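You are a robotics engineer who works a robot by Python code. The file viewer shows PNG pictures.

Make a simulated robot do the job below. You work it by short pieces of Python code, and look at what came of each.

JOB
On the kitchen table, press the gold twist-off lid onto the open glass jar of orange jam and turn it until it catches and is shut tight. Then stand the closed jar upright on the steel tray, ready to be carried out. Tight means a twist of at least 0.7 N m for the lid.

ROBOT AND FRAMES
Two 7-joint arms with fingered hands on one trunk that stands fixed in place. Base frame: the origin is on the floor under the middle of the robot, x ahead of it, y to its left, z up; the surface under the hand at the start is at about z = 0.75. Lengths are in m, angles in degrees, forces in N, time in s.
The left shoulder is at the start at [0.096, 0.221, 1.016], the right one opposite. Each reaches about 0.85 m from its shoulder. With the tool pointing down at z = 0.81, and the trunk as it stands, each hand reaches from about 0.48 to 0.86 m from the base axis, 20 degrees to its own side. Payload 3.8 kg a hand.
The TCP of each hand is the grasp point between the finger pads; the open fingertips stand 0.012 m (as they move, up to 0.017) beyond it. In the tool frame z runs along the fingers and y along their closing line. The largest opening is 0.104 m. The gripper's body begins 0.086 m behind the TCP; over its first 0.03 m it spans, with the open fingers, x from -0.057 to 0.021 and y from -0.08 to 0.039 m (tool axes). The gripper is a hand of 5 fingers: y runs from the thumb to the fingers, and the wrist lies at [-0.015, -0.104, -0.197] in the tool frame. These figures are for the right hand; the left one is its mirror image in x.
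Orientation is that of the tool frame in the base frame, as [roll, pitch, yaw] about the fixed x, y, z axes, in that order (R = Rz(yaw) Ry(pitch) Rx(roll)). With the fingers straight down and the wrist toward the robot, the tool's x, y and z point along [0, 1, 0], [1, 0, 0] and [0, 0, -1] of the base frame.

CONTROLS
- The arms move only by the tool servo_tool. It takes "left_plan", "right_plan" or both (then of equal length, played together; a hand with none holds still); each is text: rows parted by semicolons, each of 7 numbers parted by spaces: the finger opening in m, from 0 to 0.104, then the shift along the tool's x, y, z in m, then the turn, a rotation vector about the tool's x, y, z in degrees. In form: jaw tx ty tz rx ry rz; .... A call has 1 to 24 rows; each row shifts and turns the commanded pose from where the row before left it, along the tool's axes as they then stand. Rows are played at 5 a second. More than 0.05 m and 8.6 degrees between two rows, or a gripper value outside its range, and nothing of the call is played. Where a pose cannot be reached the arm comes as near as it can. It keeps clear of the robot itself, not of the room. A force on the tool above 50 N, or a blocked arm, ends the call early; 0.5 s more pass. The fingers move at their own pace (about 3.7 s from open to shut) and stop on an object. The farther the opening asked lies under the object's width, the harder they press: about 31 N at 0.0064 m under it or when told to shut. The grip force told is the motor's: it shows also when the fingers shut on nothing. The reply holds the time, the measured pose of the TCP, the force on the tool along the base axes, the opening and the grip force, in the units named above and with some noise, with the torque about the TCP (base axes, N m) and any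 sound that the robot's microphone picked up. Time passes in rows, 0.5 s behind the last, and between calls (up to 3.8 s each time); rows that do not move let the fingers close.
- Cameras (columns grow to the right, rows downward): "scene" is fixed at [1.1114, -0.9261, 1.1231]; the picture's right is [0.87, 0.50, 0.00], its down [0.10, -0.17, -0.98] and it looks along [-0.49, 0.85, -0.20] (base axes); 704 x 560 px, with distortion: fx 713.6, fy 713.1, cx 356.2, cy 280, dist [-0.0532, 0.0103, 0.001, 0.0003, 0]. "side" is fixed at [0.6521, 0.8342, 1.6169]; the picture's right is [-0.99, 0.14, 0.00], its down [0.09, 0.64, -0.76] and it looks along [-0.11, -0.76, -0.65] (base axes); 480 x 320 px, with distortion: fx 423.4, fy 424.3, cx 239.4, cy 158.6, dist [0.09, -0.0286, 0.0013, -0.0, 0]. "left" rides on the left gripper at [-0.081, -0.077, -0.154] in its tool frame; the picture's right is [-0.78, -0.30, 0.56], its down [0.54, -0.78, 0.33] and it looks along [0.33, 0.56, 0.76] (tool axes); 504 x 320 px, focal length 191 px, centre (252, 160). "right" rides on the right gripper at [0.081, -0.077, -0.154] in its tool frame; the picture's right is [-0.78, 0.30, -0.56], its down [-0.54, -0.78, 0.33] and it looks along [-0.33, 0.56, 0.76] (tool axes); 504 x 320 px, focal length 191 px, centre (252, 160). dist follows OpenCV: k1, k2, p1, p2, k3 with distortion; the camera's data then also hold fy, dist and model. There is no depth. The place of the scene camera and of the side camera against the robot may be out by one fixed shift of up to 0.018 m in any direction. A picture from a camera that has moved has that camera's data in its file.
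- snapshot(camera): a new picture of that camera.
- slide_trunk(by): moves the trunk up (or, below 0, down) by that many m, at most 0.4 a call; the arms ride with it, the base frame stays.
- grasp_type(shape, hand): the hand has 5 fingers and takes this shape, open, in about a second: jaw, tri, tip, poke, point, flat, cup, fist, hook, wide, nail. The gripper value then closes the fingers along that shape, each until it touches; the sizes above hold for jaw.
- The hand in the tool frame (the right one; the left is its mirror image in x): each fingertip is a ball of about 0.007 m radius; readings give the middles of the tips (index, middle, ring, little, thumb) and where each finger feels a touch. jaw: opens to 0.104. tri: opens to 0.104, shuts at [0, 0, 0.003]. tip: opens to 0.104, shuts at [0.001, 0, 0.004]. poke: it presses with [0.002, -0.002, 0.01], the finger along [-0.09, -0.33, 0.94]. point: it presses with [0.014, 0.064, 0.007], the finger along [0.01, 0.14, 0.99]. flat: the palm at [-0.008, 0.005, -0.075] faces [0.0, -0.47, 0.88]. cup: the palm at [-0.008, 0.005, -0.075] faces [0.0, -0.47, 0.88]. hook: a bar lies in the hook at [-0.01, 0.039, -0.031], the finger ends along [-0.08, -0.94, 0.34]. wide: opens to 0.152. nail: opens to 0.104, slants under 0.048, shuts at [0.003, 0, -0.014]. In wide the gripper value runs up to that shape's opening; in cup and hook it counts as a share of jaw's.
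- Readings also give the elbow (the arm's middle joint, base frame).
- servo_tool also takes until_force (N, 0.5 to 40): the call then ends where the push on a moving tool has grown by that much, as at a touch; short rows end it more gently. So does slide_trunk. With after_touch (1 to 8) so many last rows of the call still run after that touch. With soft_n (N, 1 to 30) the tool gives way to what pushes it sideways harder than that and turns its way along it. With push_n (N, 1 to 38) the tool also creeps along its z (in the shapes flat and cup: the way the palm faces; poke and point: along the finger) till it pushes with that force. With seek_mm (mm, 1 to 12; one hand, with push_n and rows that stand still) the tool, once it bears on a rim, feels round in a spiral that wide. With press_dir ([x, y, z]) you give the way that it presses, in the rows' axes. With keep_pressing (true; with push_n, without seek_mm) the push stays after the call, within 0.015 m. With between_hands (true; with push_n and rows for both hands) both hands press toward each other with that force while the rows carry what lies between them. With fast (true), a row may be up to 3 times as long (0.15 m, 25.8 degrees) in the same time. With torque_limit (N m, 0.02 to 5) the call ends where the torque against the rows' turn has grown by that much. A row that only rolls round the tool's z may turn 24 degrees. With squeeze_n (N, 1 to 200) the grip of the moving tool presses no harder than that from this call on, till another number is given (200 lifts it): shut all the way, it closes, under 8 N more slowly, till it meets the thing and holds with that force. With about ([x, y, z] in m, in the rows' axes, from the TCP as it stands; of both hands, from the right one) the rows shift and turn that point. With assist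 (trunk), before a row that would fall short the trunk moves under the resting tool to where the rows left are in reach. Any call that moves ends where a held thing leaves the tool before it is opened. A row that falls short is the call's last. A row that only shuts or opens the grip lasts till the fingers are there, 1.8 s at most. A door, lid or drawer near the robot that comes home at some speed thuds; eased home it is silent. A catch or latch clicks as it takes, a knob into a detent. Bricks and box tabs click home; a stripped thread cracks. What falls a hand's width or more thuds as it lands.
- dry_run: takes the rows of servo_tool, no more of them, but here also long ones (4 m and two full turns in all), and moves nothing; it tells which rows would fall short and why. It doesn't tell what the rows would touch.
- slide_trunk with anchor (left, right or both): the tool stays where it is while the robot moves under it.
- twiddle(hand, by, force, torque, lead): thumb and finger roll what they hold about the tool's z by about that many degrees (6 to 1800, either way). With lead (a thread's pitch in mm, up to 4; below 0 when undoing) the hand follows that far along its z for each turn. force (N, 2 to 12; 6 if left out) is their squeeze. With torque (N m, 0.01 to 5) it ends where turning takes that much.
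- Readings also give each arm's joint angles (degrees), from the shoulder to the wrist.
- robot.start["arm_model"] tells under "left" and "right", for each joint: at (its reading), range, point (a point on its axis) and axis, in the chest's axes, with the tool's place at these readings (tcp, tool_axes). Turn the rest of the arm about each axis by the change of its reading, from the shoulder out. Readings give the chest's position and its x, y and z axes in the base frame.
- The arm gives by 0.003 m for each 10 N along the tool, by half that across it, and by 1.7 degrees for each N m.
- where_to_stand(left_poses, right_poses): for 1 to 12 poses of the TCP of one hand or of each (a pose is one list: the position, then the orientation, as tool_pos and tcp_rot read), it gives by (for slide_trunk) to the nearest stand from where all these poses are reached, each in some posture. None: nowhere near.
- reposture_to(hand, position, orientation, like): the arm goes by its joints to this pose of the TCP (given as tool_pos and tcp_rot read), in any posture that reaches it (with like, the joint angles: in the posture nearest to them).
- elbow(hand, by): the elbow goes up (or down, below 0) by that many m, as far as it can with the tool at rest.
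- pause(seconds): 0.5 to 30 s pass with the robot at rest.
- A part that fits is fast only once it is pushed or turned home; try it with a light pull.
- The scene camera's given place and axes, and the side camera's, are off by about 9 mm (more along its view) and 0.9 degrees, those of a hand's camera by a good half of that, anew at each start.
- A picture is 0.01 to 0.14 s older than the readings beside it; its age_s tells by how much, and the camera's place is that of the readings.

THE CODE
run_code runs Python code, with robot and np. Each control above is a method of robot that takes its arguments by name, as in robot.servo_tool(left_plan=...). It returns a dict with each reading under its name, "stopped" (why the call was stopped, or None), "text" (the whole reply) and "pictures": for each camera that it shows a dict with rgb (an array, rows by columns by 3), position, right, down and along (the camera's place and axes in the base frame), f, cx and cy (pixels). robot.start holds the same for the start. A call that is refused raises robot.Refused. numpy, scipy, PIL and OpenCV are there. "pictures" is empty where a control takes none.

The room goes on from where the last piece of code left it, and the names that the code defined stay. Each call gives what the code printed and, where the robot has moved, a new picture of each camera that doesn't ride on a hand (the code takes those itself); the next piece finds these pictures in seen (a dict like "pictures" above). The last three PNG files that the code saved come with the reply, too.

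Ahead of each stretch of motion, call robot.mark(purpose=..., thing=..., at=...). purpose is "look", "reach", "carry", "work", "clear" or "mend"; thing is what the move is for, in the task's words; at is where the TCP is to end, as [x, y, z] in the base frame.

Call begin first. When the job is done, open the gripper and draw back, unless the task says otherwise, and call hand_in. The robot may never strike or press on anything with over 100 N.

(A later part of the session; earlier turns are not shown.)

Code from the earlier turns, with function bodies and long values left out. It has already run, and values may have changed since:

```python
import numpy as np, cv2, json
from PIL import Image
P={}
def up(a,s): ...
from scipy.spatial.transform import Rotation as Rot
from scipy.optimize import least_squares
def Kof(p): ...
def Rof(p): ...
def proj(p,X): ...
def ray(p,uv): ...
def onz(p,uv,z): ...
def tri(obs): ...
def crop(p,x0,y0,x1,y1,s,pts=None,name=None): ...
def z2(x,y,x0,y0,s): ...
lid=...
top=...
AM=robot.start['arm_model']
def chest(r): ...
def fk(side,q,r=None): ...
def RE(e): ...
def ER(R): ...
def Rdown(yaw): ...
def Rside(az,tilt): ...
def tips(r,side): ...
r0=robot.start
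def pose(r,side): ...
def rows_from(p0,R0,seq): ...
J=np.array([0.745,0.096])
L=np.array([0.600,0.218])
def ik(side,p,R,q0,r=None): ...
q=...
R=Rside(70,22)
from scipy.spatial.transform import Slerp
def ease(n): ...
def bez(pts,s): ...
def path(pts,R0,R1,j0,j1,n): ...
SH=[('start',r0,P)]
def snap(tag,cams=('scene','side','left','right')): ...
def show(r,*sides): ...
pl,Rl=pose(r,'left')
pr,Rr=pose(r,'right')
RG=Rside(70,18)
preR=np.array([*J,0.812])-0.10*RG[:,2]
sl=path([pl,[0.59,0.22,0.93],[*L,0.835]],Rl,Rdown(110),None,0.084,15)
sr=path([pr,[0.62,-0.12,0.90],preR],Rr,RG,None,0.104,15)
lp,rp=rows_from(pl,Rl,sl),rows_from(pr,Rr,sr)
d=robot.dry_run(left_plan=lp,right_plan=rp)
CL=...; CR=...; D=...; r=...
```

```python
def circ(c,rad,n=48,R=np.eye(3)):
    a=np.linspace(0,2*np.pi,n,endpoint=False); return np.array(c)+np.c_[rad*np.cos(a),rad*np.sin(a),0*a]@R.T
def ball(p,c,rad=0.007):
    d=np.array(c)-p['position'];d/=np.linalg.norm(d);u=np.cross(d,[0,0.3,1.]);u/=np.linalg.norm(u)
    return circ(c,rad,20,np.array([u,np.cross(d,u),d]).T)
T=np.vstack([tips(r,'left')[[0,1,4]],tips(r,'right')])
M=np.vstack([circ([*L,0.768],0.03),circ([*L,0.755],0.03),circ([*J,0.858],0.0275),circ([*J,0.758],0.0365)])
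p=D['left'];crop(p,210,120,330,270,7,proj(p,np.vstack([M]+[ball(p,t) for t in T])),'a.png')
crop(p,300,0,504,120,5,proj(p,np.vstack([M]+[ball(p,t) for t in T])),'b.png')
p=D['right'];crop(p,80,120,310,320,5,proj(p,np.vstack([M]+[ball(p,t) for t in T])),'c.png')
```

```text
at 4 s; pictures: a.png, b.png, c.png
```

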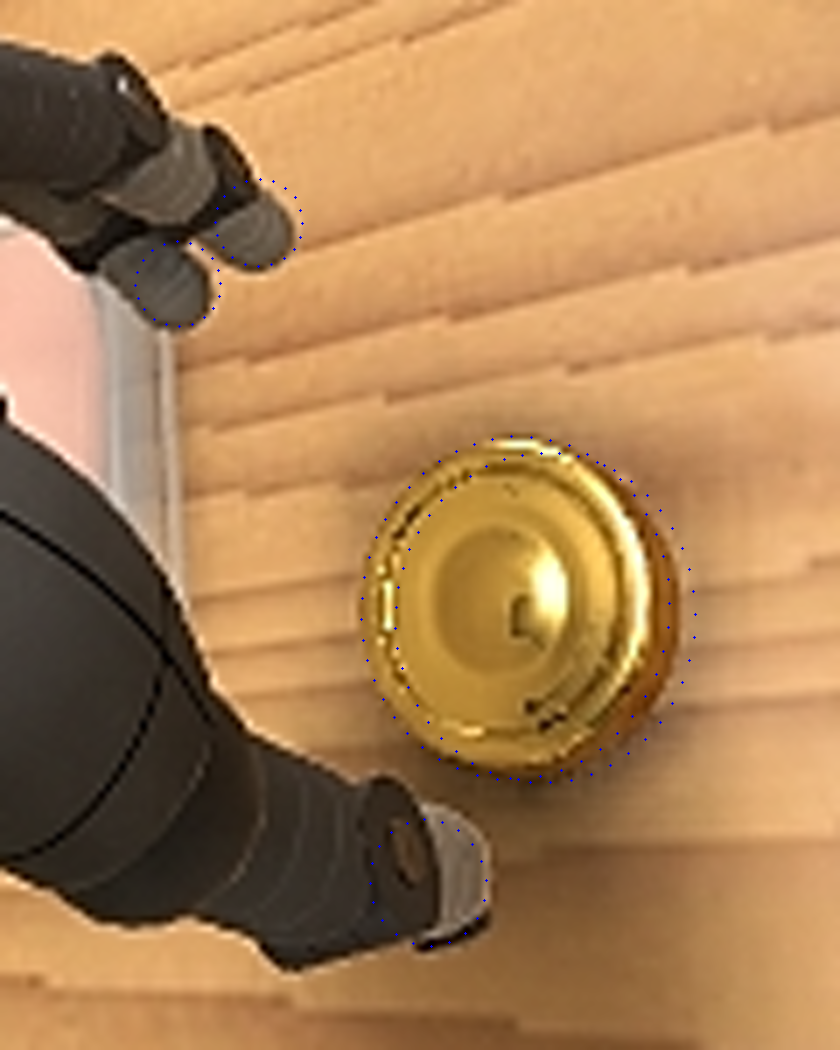

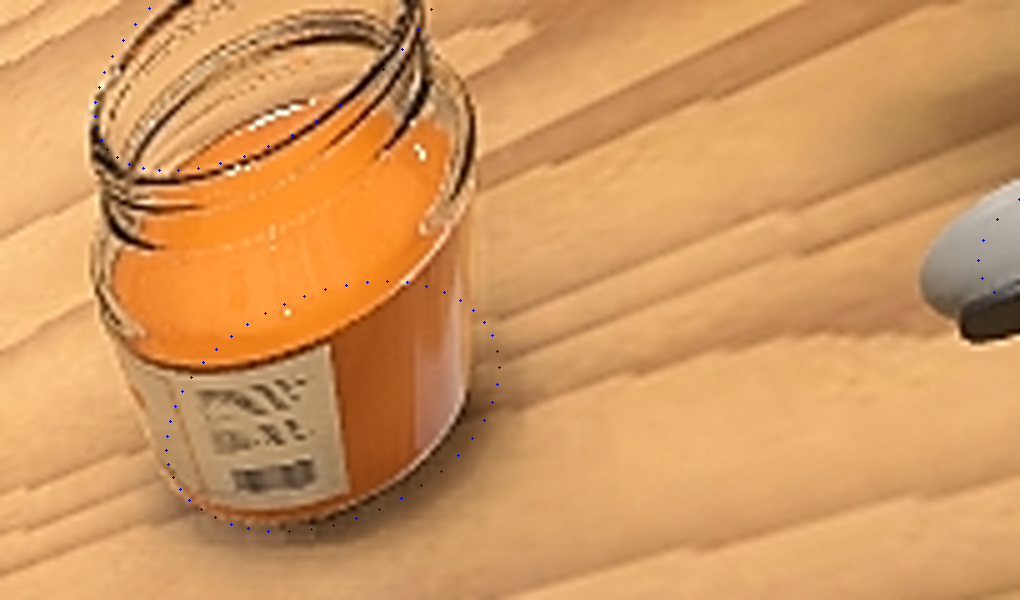

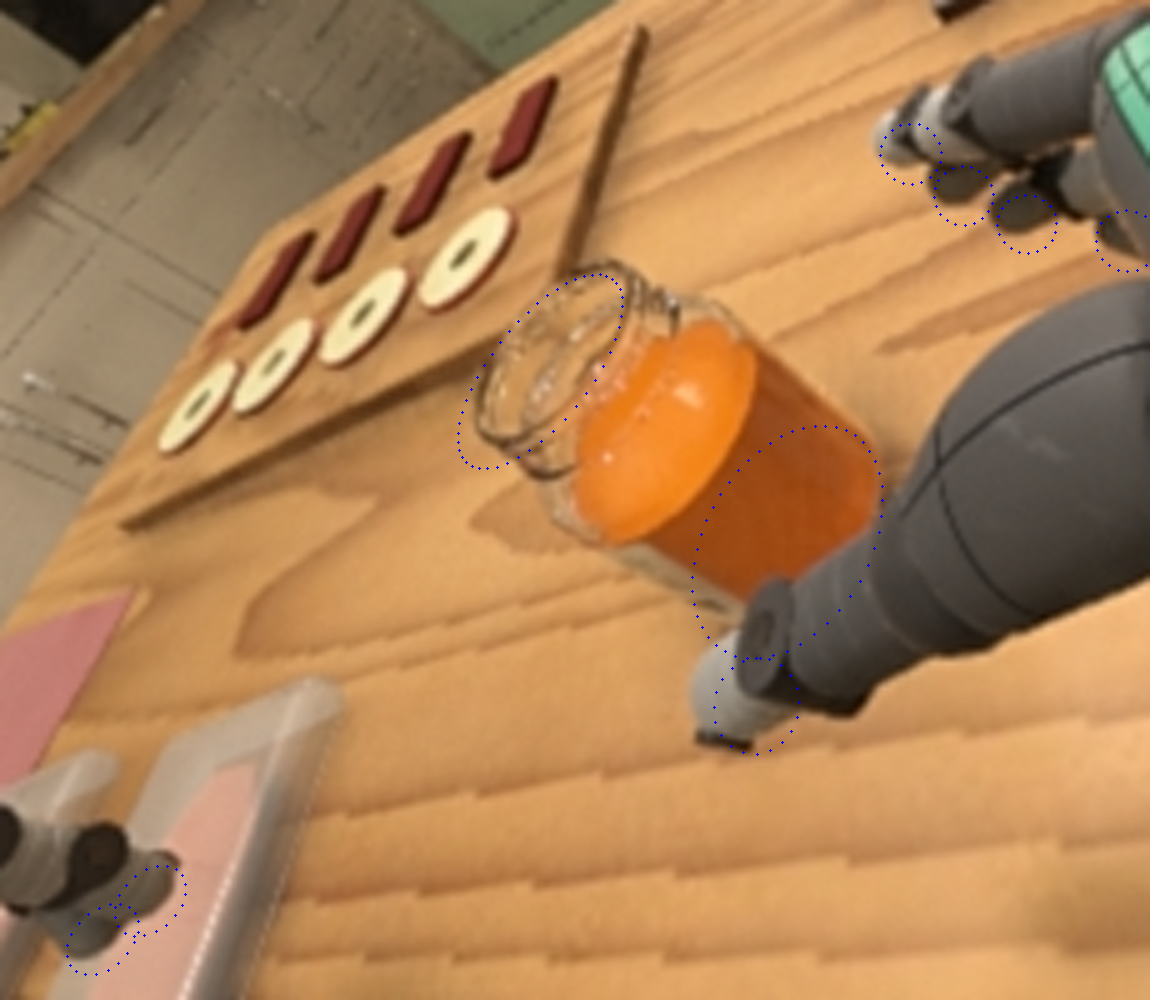

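```python
X0,X1,Y0,Y1,RES=0.42,1.12,-0.32,0.52,0.001
gx,gy=np.meshgrid(np.arange(X0,X1,RES),np.arange(Y1,Y0,-RES))
def proj(p,X):
    X=np.atleast_2d(np.array(X,float)); Xc=(X-p['position'])@Rof(p).T
    z=np.where(Xc[:,2]>1e-3,Xc[:,2],1e-3);x=Xc[:,0]/z;y=Xc[:,1]/z
    if 'dist' in p:
        k1,k2,p1,p2,k3=p['dist'];r2=np.minimum(x*x+y*y,1.0);k=1+k1*r2+k2*r2*r2
        x,y=x*k+2*p1*x*y+p2*(r2+2*x*x),y*k+p1*(r2+2*y*y)+2*p2*x*y
    return np.c_[p['cx']+p['f']*x,p['cy']+p.get('fy',p['f'])*y]
def rect(p,z):
    uv=proj(p,np.c_[gx.ravel(),gy.ravel(),np.full(gx.size,z)]).astype(np.float32)
    return cv2.remap(p['rgb'],uv[:,0].reshape(gx.shape),uv[:,1].reshape(gx.shape),cv2.INTER_CUBIC)
Image.fromarray(np.hstack([rect(P['left'],.755),rect(D['left'],.755)])).save('a.png')
Image.fromarray(np.hstack([rect(P['right'],.755),rect(D['right'],.755)])).save('b.png')
Image.fromarray(np.hstack([rect(P['scene'],.755),rect(P['side'],.755)])).save('c.png')
```

```text
at 4 s; pictures: a.png, b.png, c.png
```

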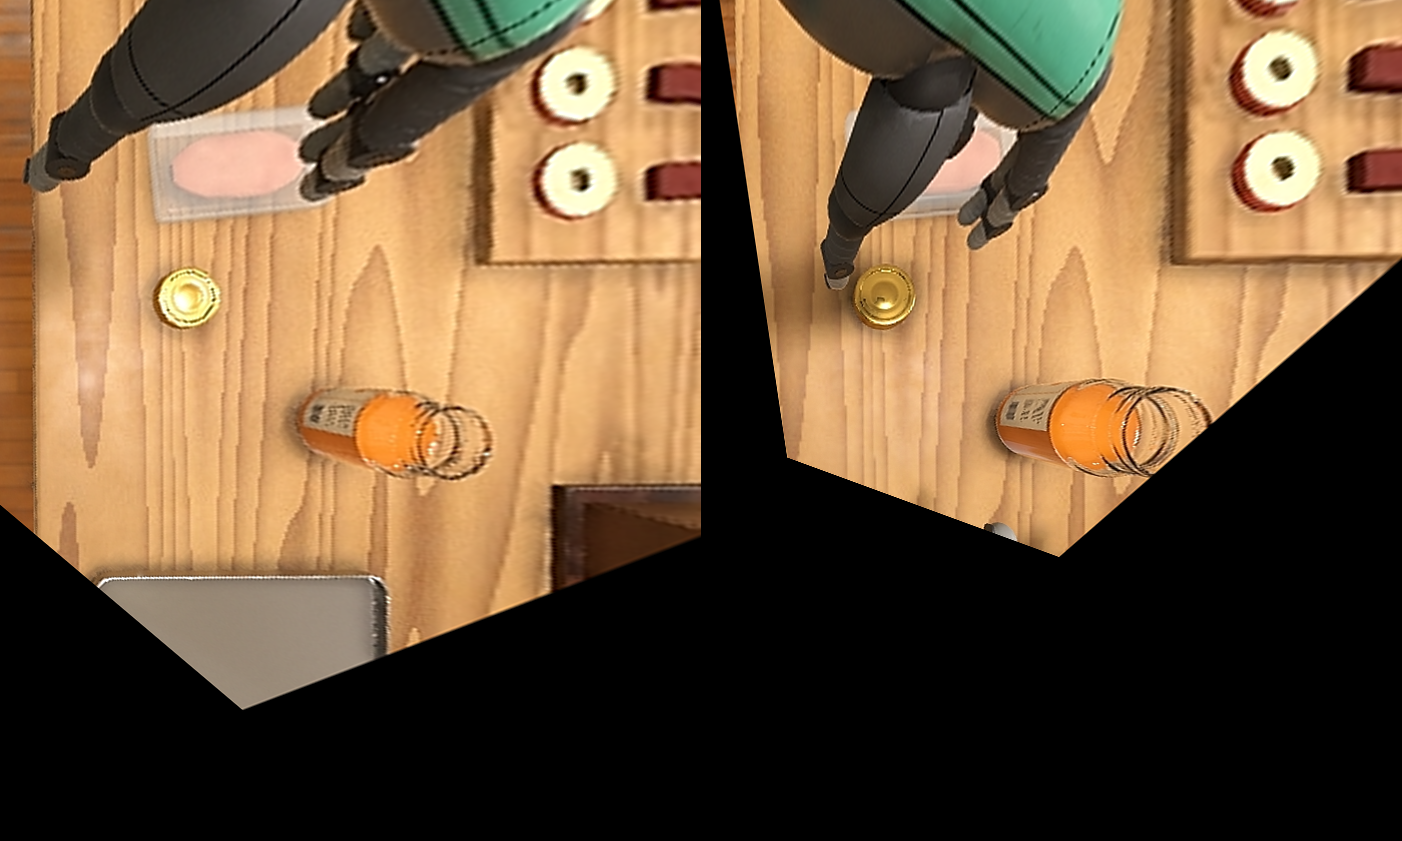

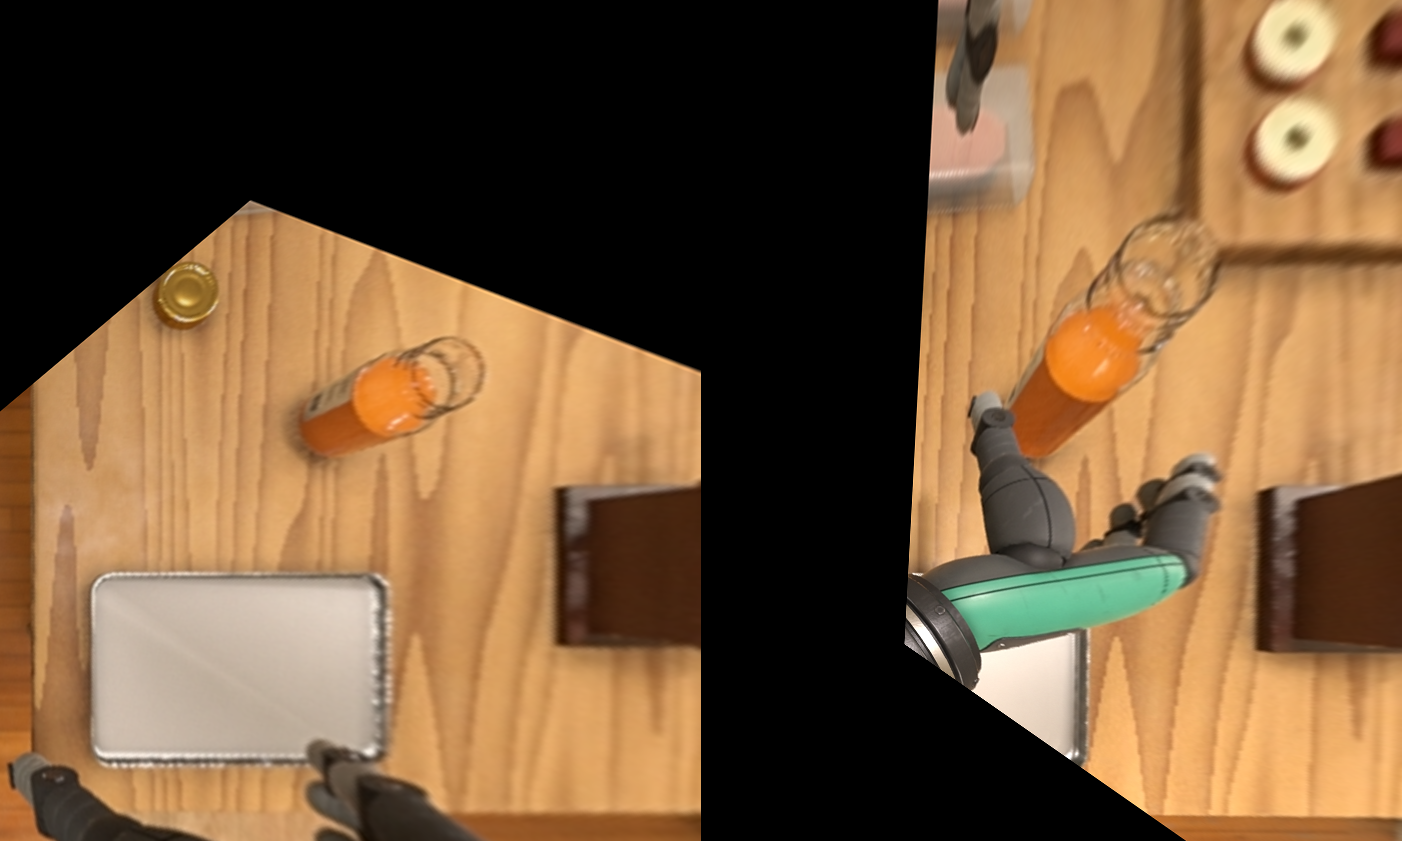

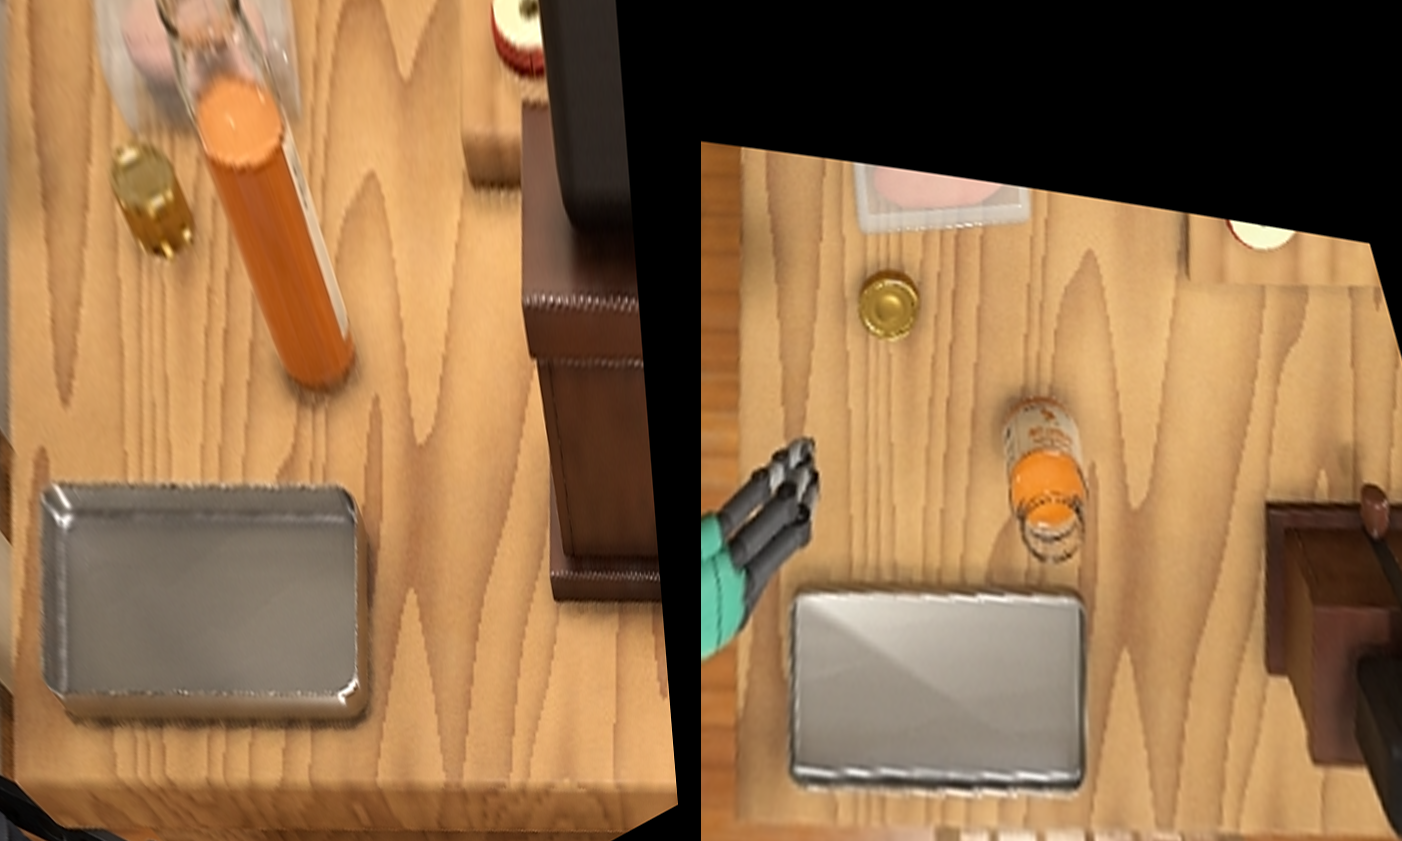

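```python
CAMS=['left','right','scene','side']
def corr(p,c):
    q=dict(p);R=Rof(p)
    q['position']=np.array(p['position'])+R.T@c[:3]
    R2=Rot.from_rotvec(c[3:]).as_matrix().T@R
    q['right'],q['down'],q['along']=R2
    return q
def g2w(x,y,z=.755): return np.array([X0+x*RES,Y1-y*RES,z])
def pic(k): return SH[k[0]][2][k[1]]
L0,L1,R0_,R1_,SC,SI=(0,'left'),(1,'left'),(0,'right'),(1,'right'),(0,'scene'),(0,'side')
man=[{L0:(377,245),L1:(374,247),R0_:(380,248),R1_:(385,250),SC:(373,170),SI:(389,249)},
{R0_:(426,499),SC:(421,446),SI:(436,512)},{L0:(92,468),R0_:(89,470),SC:(66,406)},{L0:(69,502),R0_:(67,505),SC:(41,447)},
{L0:(415,628),R0_:(415,632),R1_:(416,636),SC:(412,588),SI:(424,646)},{R0_:(382,453),SC:(376,395)},{L1:(405,163),SC:(405,82)}]
def nrm(p,uv): 
    n=cv2.undistortPoints(np.array(uv,float).reshape(-1,1,2),Kof(p),np.array(p.get('dist',np.zeros(5)),float)).reshape(-1,2); return np.c_[n,np.ones(len(n))]
pairs0=[]
for m in man:
    ks=list(m)
    for k in ks[1:]:
        a=ks[0]
        pairs0.append((a,k,nrm(pic(a),proj(pic(a),g2w(*m[a]))),nrm(pic(k),proj(pic(k),g2w(*m[k]))),np.diag([1/.0015,1/.004])[None]))
# known points (fingertips): key, world point, pixel, sigma
tl,tr=tips(SH[1][1],'left'),tips(SH[1][1],'right');tl0,tr0=tips(r0,'left'),tips(r0,'right')
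known=[(L1,tl[0],z2(254,227,210,120,7),.7),(L1,tl[1],z2(172,286,210,120,7),.7),(L1,tl[4],z2(430,873,210,120,7),1.2),
(R1_,tr[0],z2(903,140,80,120,5),1.),(R1_,tr[1],z2(957,177,80,120,5),1.),(R1_,tr[2],z2(1022,206,80,120,5),1.),(R1_,tr[4],z2(738,690,80,120,5),1.5),
(R1_,tl[0],z2(142,888,80,120,5),1.5),
(SC,tl0[0],z2(1025,716,160,30,4),1.),(SC,tl0[4],z2(808,706,160,30,4),1.),(SC,tr0[4],z2(268,715,160,30,4),1.),(SC,tr0[2],z2(490,738,160,30,4),1.),
(SI,tl0[4],z2(464,1014,210,0,5),1.),(SI,tr0[4],z2(321,473,210,0,5),1.)]
CC={c:np.zeros(6) for c in CAMS};SC_={};ZT=.755
def cam(k): return corr(pic(k),CC[k[1]]+SC_.get(k,np.zeros(6)))
def hit(p,n,z):
    d=n@Rof(p);return p['position'][:2]+d[:,:2]*((z-p['position'][2])/d[:,2])[:,None]
def BA(pairs,known,zprior=(.755,.01)):
    global ZT
    keys=sorted({k for pr in pairs for k in pr[:2]}|{k[0] for k in known});hk=[k for k in keys if k[1] in('left','right')]
    sig=np.r_[np.tile([.003]*3+[np.radians(.35)]*3,2),np.tile([.012]*3+[np.radians(.7)]*3,2),zprior[1],np.tile([.0004]*3+[np.radians(.08)]*3,len(hk))]
    def un(x):
        v=x*sig;C={c:v[6*i:6*i+6] for i,c in enumerate(CAMS)};S={k:v[25+6*i:31+6*i] for i,k in enumerate(hk)}
        return C,S,zprior[0]+v[24]
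    def f(x):
        C,S,z=un(x);cs={k:corr(pic(k),C[k[1]]+S.get(k,0)) for k in keys};o=[x]
        for a,b,na,nb,W in pairs:
            e=np.einsum('nij,nj->ni',W,hit(cs[a],na,z)-hit(cs[b],nb,z)).ravel()
            o.append(np.sign(e)*np.sqrt(4*np.log1p(e*e/4)) if len(na)>1 else e)
        for k,X,uv,s in known: o.append((proj(cs[k],X)[0]-uv)/s)
        return np.concatenate(o)
    x0=np.r_[np.concatenate([CC[c] for c in CAMS]),ZT-zprior[0],np.concatenate([SC_.get(k,np.zeros(6)) for k in hk])]/sig
    s=least_squares(f,x0);C,S,ZT=un(s.x);CC.update(C);SC_.update(S)
    sd=np.sqrt(np.diag(np.linalg.inv(s.jac.T@s.jac)))*sig
    print('ZT %.4f +- %.4f'%(ZT,sd[24]),'rms',np.sqrt(np.mean(s.fun**2)).round(2),len(s.fun))
    for i,c in enumerate(CAMS): print(c,np.round(C[c][:3]*1e3,1),np.round(np.degrees(C[c][3:]),2),'sd',np.round(sd[6*i:6*i+3]*1e3,1))
BA(pairs0,known)
def prep(k):
    im=rect(cam(k),ZT);h=cv2.cvtColor(im,cv2.COLOR_RGB2HSV).astype(int)
    m=(h[...,0]>=8)&(h[...,0]<=21)&(h[...,1]>70)&(h[...,1]<185)&(h[...,2]>110)
    m&=(gx>0.46)&(gy>-0.28)&~((gx>0.88)&(gy>0.245))
    mm=m.astype(np.uint8);p=cam(k)
    for c,rad,hh in((J,0.045,0.115),(L,0.036,0.018)):
        pts=np.vstack([circ([*c,ZT],rad),circ([*c,ZT+hh],rad)]);o=p['position']
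        w=o+(pts-o)*((ZT-o[2])/(pts[:,2]-o[2]))[:,None]
        cv2.fillConvexPoly(mm,cv2.convexHull(np.c_[(w[:,0]-X0)/RES,(Y1-w[:,1])/RES].astype(np.int32)),0)
    g=np.log(im[...,1].astype(np.float32)+5);mf=cv2.erode(mm,np.ones((5,5),np.uint8)).astype(np.float32)
    G=lambda a,s:cv2.GaussianBlur(a,(0,0),s)
    return (G(g*mf,1.5)/(G(mf,1.5)+1e-6)-G(g*mf,7)/(G(mf,7)+1e-6))*mf,mf
def match(keys,H=22,S=5,step=24):
    pp={k:prep(k) for k in keys};out=[]
    for i,a in enumerate(keys):
        for b in keys[i+1:]:
            (A,ma),(B,mb)=pp[a],pp[b];ok=cv2.erode(ma*mb,np.ones((2*(H+2)+1,)*2,np.uint8));ua,ub,W=[],[],[]
            for y in range(H+S,A.shape[0]-H-S-1,step):
                for x in range(H+S,A.shape[1]-H-S-1,step):
                    if not ok[y,x]: continue
                    c=cv2.matchTemplate(B[y-H-S:y+H+S+1,x-H-S:x+H+S+1],A[y-H:y+H+1,x-H:x+H+1],cv2.TM_CCOEFF_NORMED)
                    iy,ix=np.unravel_index(c.argmax(),c.shape)
                    if c.max()<.75 or ix in(0,2*S) or iy in(0,2*S): continue
                    n=c[iy-1:iy+2,ix-1:ix+2].astype(float);g=np.array([n[1,2]-n[1,0],n[2,1]-n[0,1]])/2
                    xy=(n[2,2]+n[0,0]-n[0,2]-n[2,0])/4;Hs=-np.array([[n[1,2]+n[1,0]-2*n[1,1],xy],[xy,n[2,1]+n[0,1]-2*n[1,1]]])
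                    w,V=np.linalg.eigh(Hs)
                    if w[0]<=1e-4: continue
                    d=np.linalg.solve(Hs,g)
                    if np.abs(d).max()>1.5: continue
                    d+=[ix-S,iy-S];sg=np.sqrt(0.3*(1.02-c.max())/w+.3**2)*RES
                    W.append(np.diag(1/sg)@V.T@np.diag([1,-1]));ua.append(g2w(x,y,ZT));ub.append(g2w(x+d[0],y+d[1],ZT))
            if len(W)>1: out.append((a,b,nrm(pic(a),proj(cam(a),ua)),nrm(pic(b),proj(cam(b),ub)),np.array(W)))
    return out
keys=[L0,L1,R0_,R1_,SC,SI]
for it in range(2):
    prs=match(keys);print([len(p[2]) for p in prs]);BA(prs+pairs0,known)
for k,X,uv,s in known: print(k,np.round(proj(cam(k),X)[0]-uv,1))
print(tri([(cam(k),o[1]) for k,o in zip([SC,SI,L0,R0_],lid)]+[(cam(L1),z2(505,600,210,120,7))]))
print(tri([(cam(k),o[1]) for k,o in zip([SC,SI,L0,R0_],top)]+[(cam(R1_),z2(557,352,80,120,5))]))
```

```text
ZT 0.7500 +- 0.0014 rms 0.47 111
left [-0.1 -0.  -3. ] [0.1  0.29 0.41] sd [1.1 1.1 1.4]
right [1.8 2.2 1.3] [-0.28  0.   -0.08] sd [1.1 1.1 1.2]
scene [-11.   13.8  -2.9] [-0.5  -0.11 -0.11] sd [4.4 3.4 5.6]
side [-0.6 -0.6 13.7] [-0.34  0.21 -0.59] sd [6.1 6.5 5.8]
[66, 108, 40, 91, 130, 40, 7, 49, 60, 75, 129, 122, 62, 73, 143]
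ZT 0.7516 +- 0.0006 rms 0.32 2501
left [-1.6  0.8 -3.4] [0.08 0.69 0.24] sd [0.5 0.5 0.5]
right [ 2.   1.1 -0. ] [-0.42 -0.06 -0.17] sd [0.5 0.4 0.6]
scene [-8.8 14.4  5.2] [-0.42 -0.24  0.05] sd [1.6 0.5 1.8]
side [ 1.4 -1.3 20.8] [-0.3   0.12 -0.81] sd [1.1 0.8 1.6]
[68, 106, 40, 93, 135, 40, 7, 53, 63, 77, 129, 129, 64, 74, 149]
ZT 0.7516 +- 0.0006 rms 0.32 2565
left [-1.6  0.7 -3.4] [0.07 0.68 0.25] sd [0.5 0.5 0.5]
right [ 1.9  1.1 -0. ] [-0.42 -0.05 -0.17] sd [0.5 0.4 0.6]
scene [-8.9 14.4  5.1] [-0.42 -0.23  0.05] sd [1.6 0.5 1.7]
side [ 1.2 -1.2 20.6] [-0.29  0.12 -0.81] sd [1.1 0.7 1.5]
(1, 'left') [-0.6 -0.5]
(1, 'left') [-0.3 -0.2]
(1, 'left') [-1.3 -0.9]
(1, 'right') [-0.1  0. ]
(1, 'right') [-0.4  1. ]
(1, 'right') [-0.6  1. ]
(1, 'right') [ 1.1 -0.7]
(1, 'right') [ 0.5 -1.6]
(0, 'scene') [0.3 1.2]
(0, 'scene') [-0.3 -0.4]
(0, 'scene') [-0.3  1. ]
(0, 'scene') [-1.7  0.1]
(0, 'side') [-0.1  0.9]
(0, 'side') [0.1 0.7]
(array([0.59956701, 0.21812861, 0.76411022]), [array([-0.6,  0.2]), array([-0.3, -0.3]), array([-0.8,  0.2]), array([0.7, 0.8]), array([-0.5,  0. ])])
(array([0.74717421, 0.09376769, 0.85335493]), [array([-0.7,  0.6]), array([ 0.1, -0.2]), array([-1.3,  0.2]), array([0.7, 1.1]), array([-0.7, -0.3])])
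at 4 s; pictures: none, as the robot has not moved
```

```python
L=np.array([0.5996,0.2178]);J=np.array([0.7472,0.0938])
M=np.vstack([circ([*L,0.7640],0.03),circ([*L,ZT],0.03),circ([*J,0.8535],0.0272),circ([*J,ZT+.005],0.0365),circ([*J,ZT+.068],0.0365)])
a=crop(cam(SC),410,285,530,380,9,proj(cam(SC),M),'a.png')
b1=crop(cam(L1),250,170,320,240,10,proj(cam(L1),M));b2=crop(cam(L1),305,0,405,116,6,proj(cam(L1),M))
Image.fromarray(np.hstack([b1[:696],b2])).save('b.png')
c1=crop(cam(R1_),165,160,265,250,7,proj(cam(R1_),M));c2=crop(cam(SI),135,190,245,280,7,proj(cam(SI),M))
Image.fromarray(np.hstack([c1,c2])).save('c.png')
```

```text
at 4 s; pictures: a.png, b.png, c.png
```

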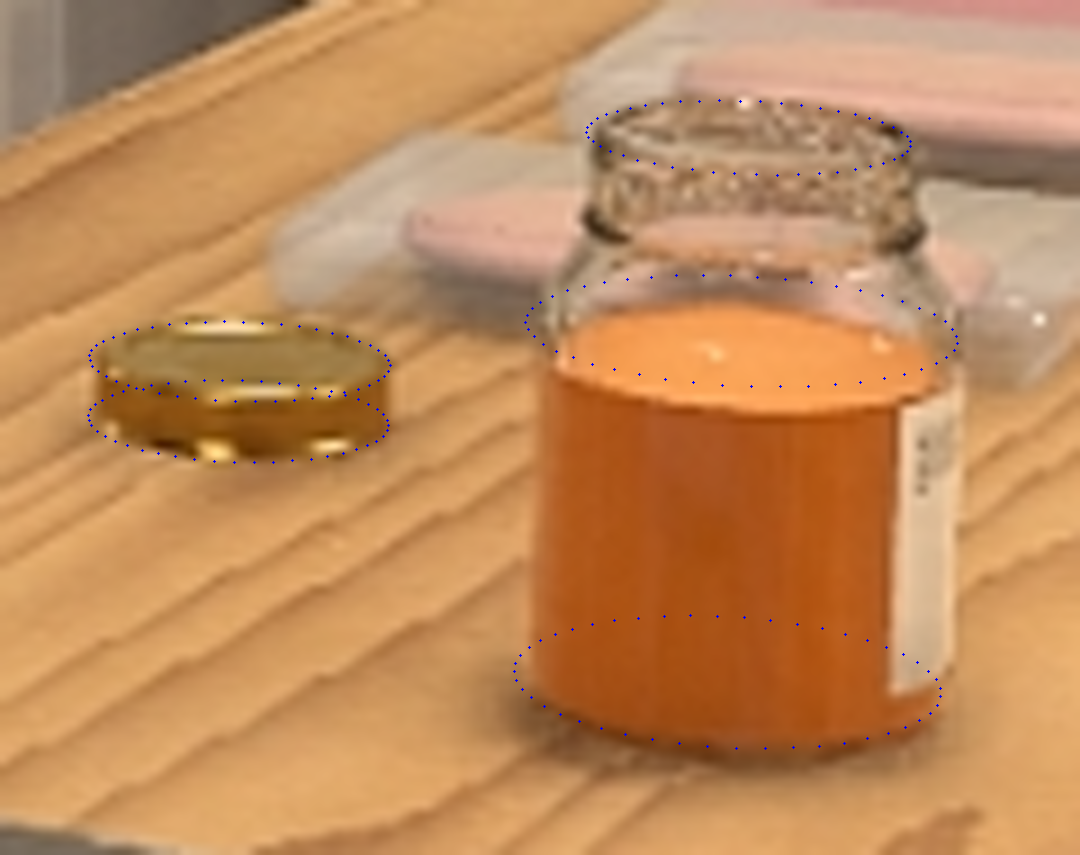

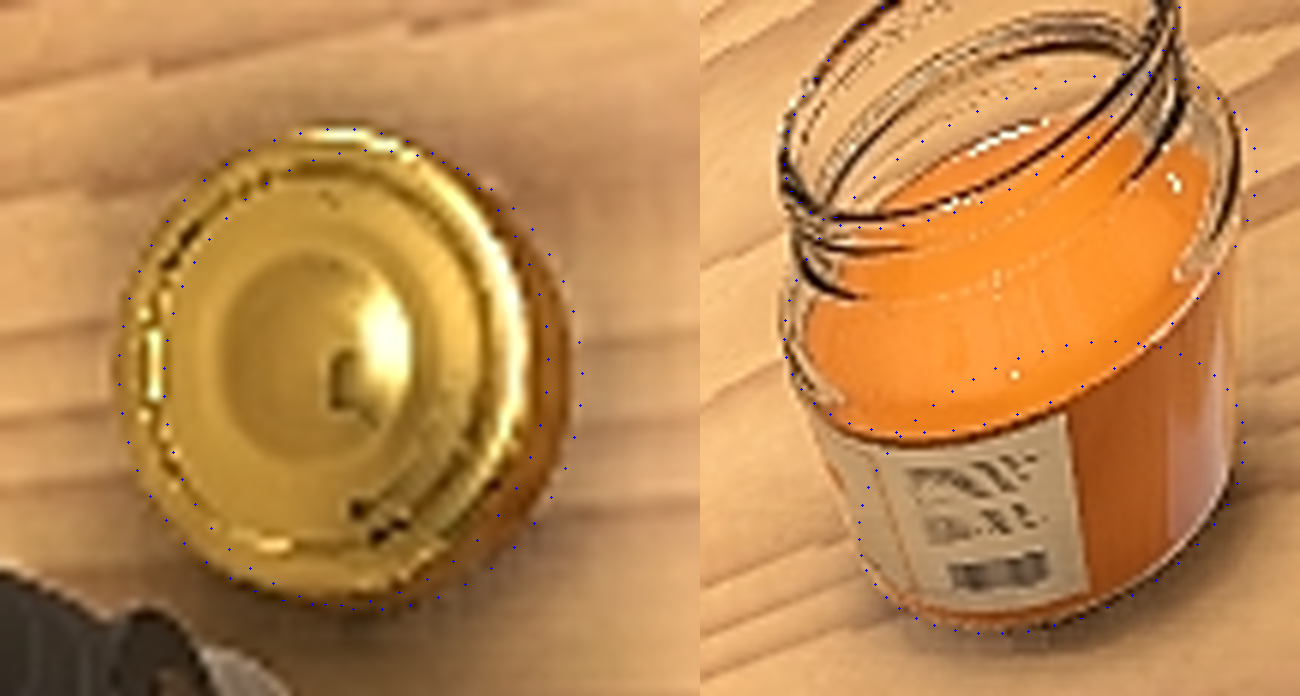

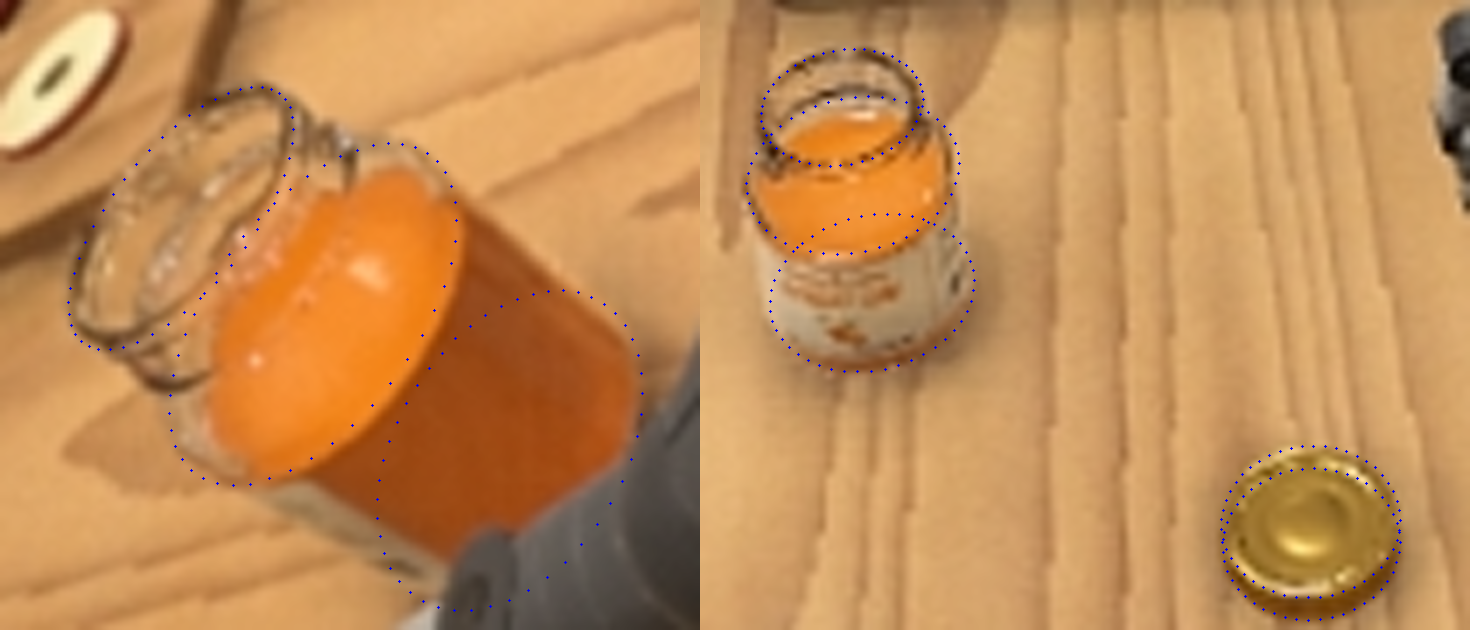

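```python
L=np.array([0.5998,0.2183]);J=np.array([0.7483,0.0945])
rr=robot.snapshot(camera='left');print(rr.keys());print(rr['text'])
HE={}
for s in('left','right'):
    p,R=pose(r0,s);HE[s]=(R.T@(P[s]['position']-p),Rof(P[s])@R)
def pose_from_pic(q,s):
    U,_,V=np.linalg.svd(Rof(q).T@HE[s][1]);R=U@V;return q['position']-R@HE[s][0],R
for s in('left','right'):
    p,R=pose_from_pic(D[s],s);print(s,p.round(4),ER(R).round(1))
print(CL[1],CR[1])
print(robot.dry_run(left_plan='0.084 0 0 0 0 0 0',right_plan='0.104 0 0 0 0 0 0')['text']);print(tips(r,'left').round(4),tips(r,'right').round(4))
```

```text
dict_keys(['stopped', 'text', 'taken', 'pictures'])
taken
left [0.6002 0.2189 0.8354] [-179.8   -0.   110.1]
right [0.7135 0.0084 0.8436] [-179.4  -71.8   69.8]
[0.6   0.218 0.835] [0.71247195 0.00662992 0.8429017 ]
every row is in reach
left fingertips at the last pose, as now bent (base frame): [[0.649, 0.226, 0.833], [0.642, 0.243, 0.833], [0.584, 0.239, 0.892], [0.579, 0.25, 0.899], [0.552, 0.201, 0.834]]
right fingertips at the last pose, as now bent (base frame): [[0.768, -0.007, 0.848], [0.768, -0.012, 0.832], [0.764, -0.02, 0.817], [0.755, -0.041, 0.808], [0.657, 0.03, 0.843]]
[[0.6515 0.2259 0.8325]
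 [0.6453 0.2427 0.8319]
 [0.5872 0.2382 0.8909]
 [0.5822 0.2501 0.8982]
 [0.5548 0.2007 0.8333]] [[ 0.77   -0.0072  0.8475]
 [ 0.7687 -0.0113  0.8305]
 [ 0.7657 -0.0207  0.8166]
 [ 0.7566 -0.0407  0.8076]
 [ 0.6587  0.0287  0.8416]]
at 4 s; pictures: scene, side
```

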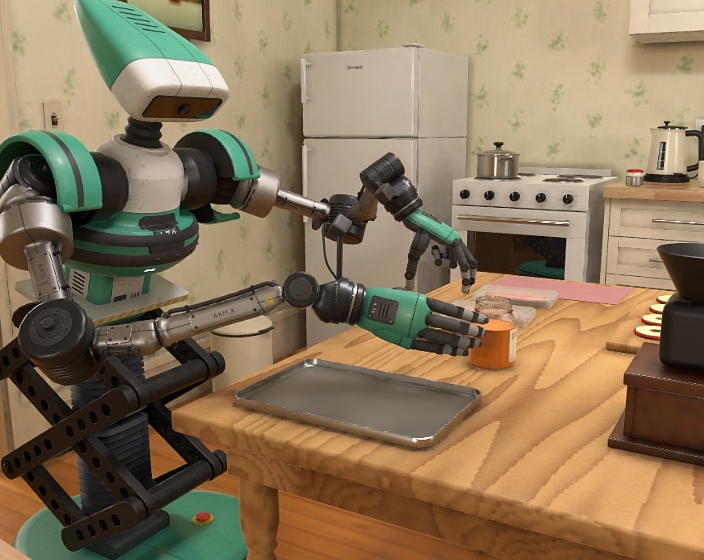

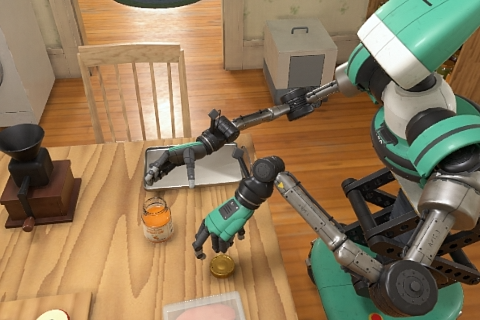

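```python
def stips(i,s):
    p,R=pose_from_pic(SH[i][2][s],s);return p+np.array(SH[i][1][s+'_fingertips'])@R.T
tl,tr=stips(1,'left'),stips(1,'right')
known=[(L1,tl[0],z2(254,227,210,120,7),.7),(L1,tl[1],z2(172,286,210,120,7),.7),(L1,tl[4],z2(430,873,210,120,7),1.2),
(R1_,tr[0],z2(903,140,80,120,5),1.),(R1_,tr[1],z2(957,177,80,120,5),1.),(R1_,tr[2],z2(1022,206,80,120,5),1.),(R1_,tr[4],z2(738,690,80,120,5),1.5),
(R1_,tl[0],z2(142,888,80,120,5),1.5)]+known[8:]
BA(prs+pairs0,known)
for k,X,uv,s in known: print(k,np.round(proj(cam(k),X)[0]-uv,1))
print(tri([(cam(k),o[1]) for k,o in zip([SC,SI,L0,R0_],lid)]+[(cam(L1),z2(505,600,210,120,7))]))
print(tri([(cam(k),o[1]) for k,o in zip([SC,SI,L0,R0_],top)]+[(cam(R1_),z2(557,352,80,120,5))]))
```

```text
ZT 0.7520 +- 0.0006 rms 0.32 2565
left [-1.9  1.8 -3.9] [0.04 0.66 0.2 ] sd [0.5 0.5 0.5]
right [ 1.3  1.6 -0.7] [-0.42 -0.08 -0.21] sd [0.5 0.4 0.6]
scene [-8.2 13.9  6.4] [-0.42 -0.29  0.04] sd [1.6 0.5 1.7]
side [ 3.2 -1.1 20.5] [-0.29  0.07 -0.85] sd [1.1 0.7 1.5]
(1, 'left') [-0.7  0.4]
(1, 'left') [-0.3  0.6]
(1, 'left') [-1.6 -0.1]
(1, 'right') [-0.3 -0.8]
(1, 'right') [-0.7  0.3]
(1, 'right') [-1.   0.2]
(1, 'right') [ 0.2 -2.4]
(1, 'right') [ 0.7 -0.8]
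(0, 'scene') [0.8 1.4]
(0, 'scene') [ 0.1 -0.2]
(0, 'scene') [-0.1  1.3]
(0, 'scene') [-1.5  0.3]
(0, 'side') [-0.7  0.9]
(0, 'side') [-0.2  0.7]
(array([0.59834057, 0.21866714, 0.76446086]), [array([-0.6,  0.2]), array([-0.3, -0.3]), array([-0.8,  0.2]), array([0.7, 0.8]), array([-0.5, -0. ])])
(array([0.74604714, 0.09450892, 0.85367701]), [array([-0.6,  0.6]), array([ 0.1, -0.2]), array([-1.3,  0.2]), array([0.7, 1.1]), array([-0.7, -0.3])])
at 4 s; pictures: none, as the robot has not moved
```

```python
L=np.array([0.5986,0.2188]);J=np.array([0.7471,0.0952])
def go(sl=None,sr=None,dry=True,**kw):
    global r,CL,CR
    a={}
    if sl: a['left_plan']=rows_from(np.array(CL[1]),CL[2],sl)
    if sr: a['right_plan']=rows_from(np.array(CR[1]),CR[2],sr)
    if dry:
        d=robot.dry_run(**a)['text']
        if 'every row is in reach' not in d: raise RuntimeError(d)
    r=robot.servo_tool(**a,**kw)
    if sl: CL=sl[-1]
    if sr: CR=sr[-1]
    return r
gl=np.array([L[0],L[1]-0.0004,0.7648]);gr=np.array([J[0]-0.0005,J[1]-0.0005,0.807])+0.004*RG[:,2]
sl=path([CL[1],gl],CL[2],Rdown(115),None,0.074,9);sl+=sl[-1:]
sr=path([CR[1],gr],CR[2],RG,None,0.104,9);sr+=sr[-1:]
sr=[(0.104 if i<6 else 0.09,p,R) for i,(j,p,R) in enumerate(sr)]
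robot.mark(purpose='reach',thing='gold twist-off lid (left hand) and glass jar of orange jam (right hand)',at=list(map(float,gl)))
go(sl,sr);show(r,'left','right');D=snap('around')
for s in('left','right'):
    p,R=pose_from_pic(D[s],s);print(s,p.round(4),ER(R).round(1))
print(gl,gr)
i=len(SH)-1
M=np.vstack([circ([*L,0.7643],0.0295),circ([*L,ZT],0.0295),circ([*J,0.8537],0.027),circ([*J,ZT+.005],0.036),circ([*J,ZT+.064],0.036)])
k=(i,'left');crop(cam(k),190,120,330,270,6,proj(cam(k),M),'a.png')
k=(i,'right');crop(cam(k),130,100,330,290,5,proj(cam(k),M),'b.png')
k=(i,'scene');crop(cam(k),390,270,550,385,7,proj(cam(k),M),'c.png')
```

```text
t 6.8 stopped None
left_tool_pos: [0.5982, 0.2178, 0.7644]
left_tcp_rot: [-179.9, 0.0, 114.9]
left_wrist_force: [-0.4, 0.5, 0.6]
left_wrist_torque: [-0.01, 0.02, 0.0]
left_gripper_width: 0.0766
left_gripper_force: 0.1
left_shape: tri
left_fingertips: [[-0.009, 0.0435, 0.0034], [0.0093, 0.0442, 0.004], [0.0245, -0.0071, -0.0548], [0.0364, -0.0078, -0.0621], [-0.0004, -0.0446, 0.0029]]
left_joint angles: [68.2, 46.9, -51.8, 109.5, 31.7, -93.3, 69.9]
left_elbow: [0.2749, 0.4176, 0.8902]
right_tool_pos: [0.7462, 0.0987, 0.807]
right_tcp_rot: [179.9, -71.5, 70.6]
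right_wrist_force: [0.3, -1.5, 0.2]
right_wrist_torque: [0.02, -0.01, 0.01]
right_gripper_width: 0.0886
right_gripper_force: 0.0
right_shape: jaw
right_fingertips: [[0.0065, 0.052, 0.0036], [-0.0112, 0.0519, 0.0034], [-0.0272, 0.0525, 0.0], [-0.0425, 0.0519, -0.0169], [-0.0004, -0.0519, 0.0025]]
right_joint angles: [62.5, 7.5, -45.1, 70.2, 19.3, -25.2, 94.7]
right_elbow: [0.3169, -0.238, 0.8239]
left joints allow a turn about the tool's z of: [220.0, -110.0]
right joints allow a turn about the tool's z of: [90.0, -70.0]
chest position: [0.059, -0.0009, 1.0282]
left [0.5994 0.2178 0.7653] [-179.9   -0.   114.9]
right [0.7464 0.0997 0.8076] [-179.8  -71.8   70.1]
[0.5986 0.2184 0.7648] [0.74790112 0.0982748  0.80576393]
at 7 s; pictures: scene, side, a.png, b.png, c.png
```

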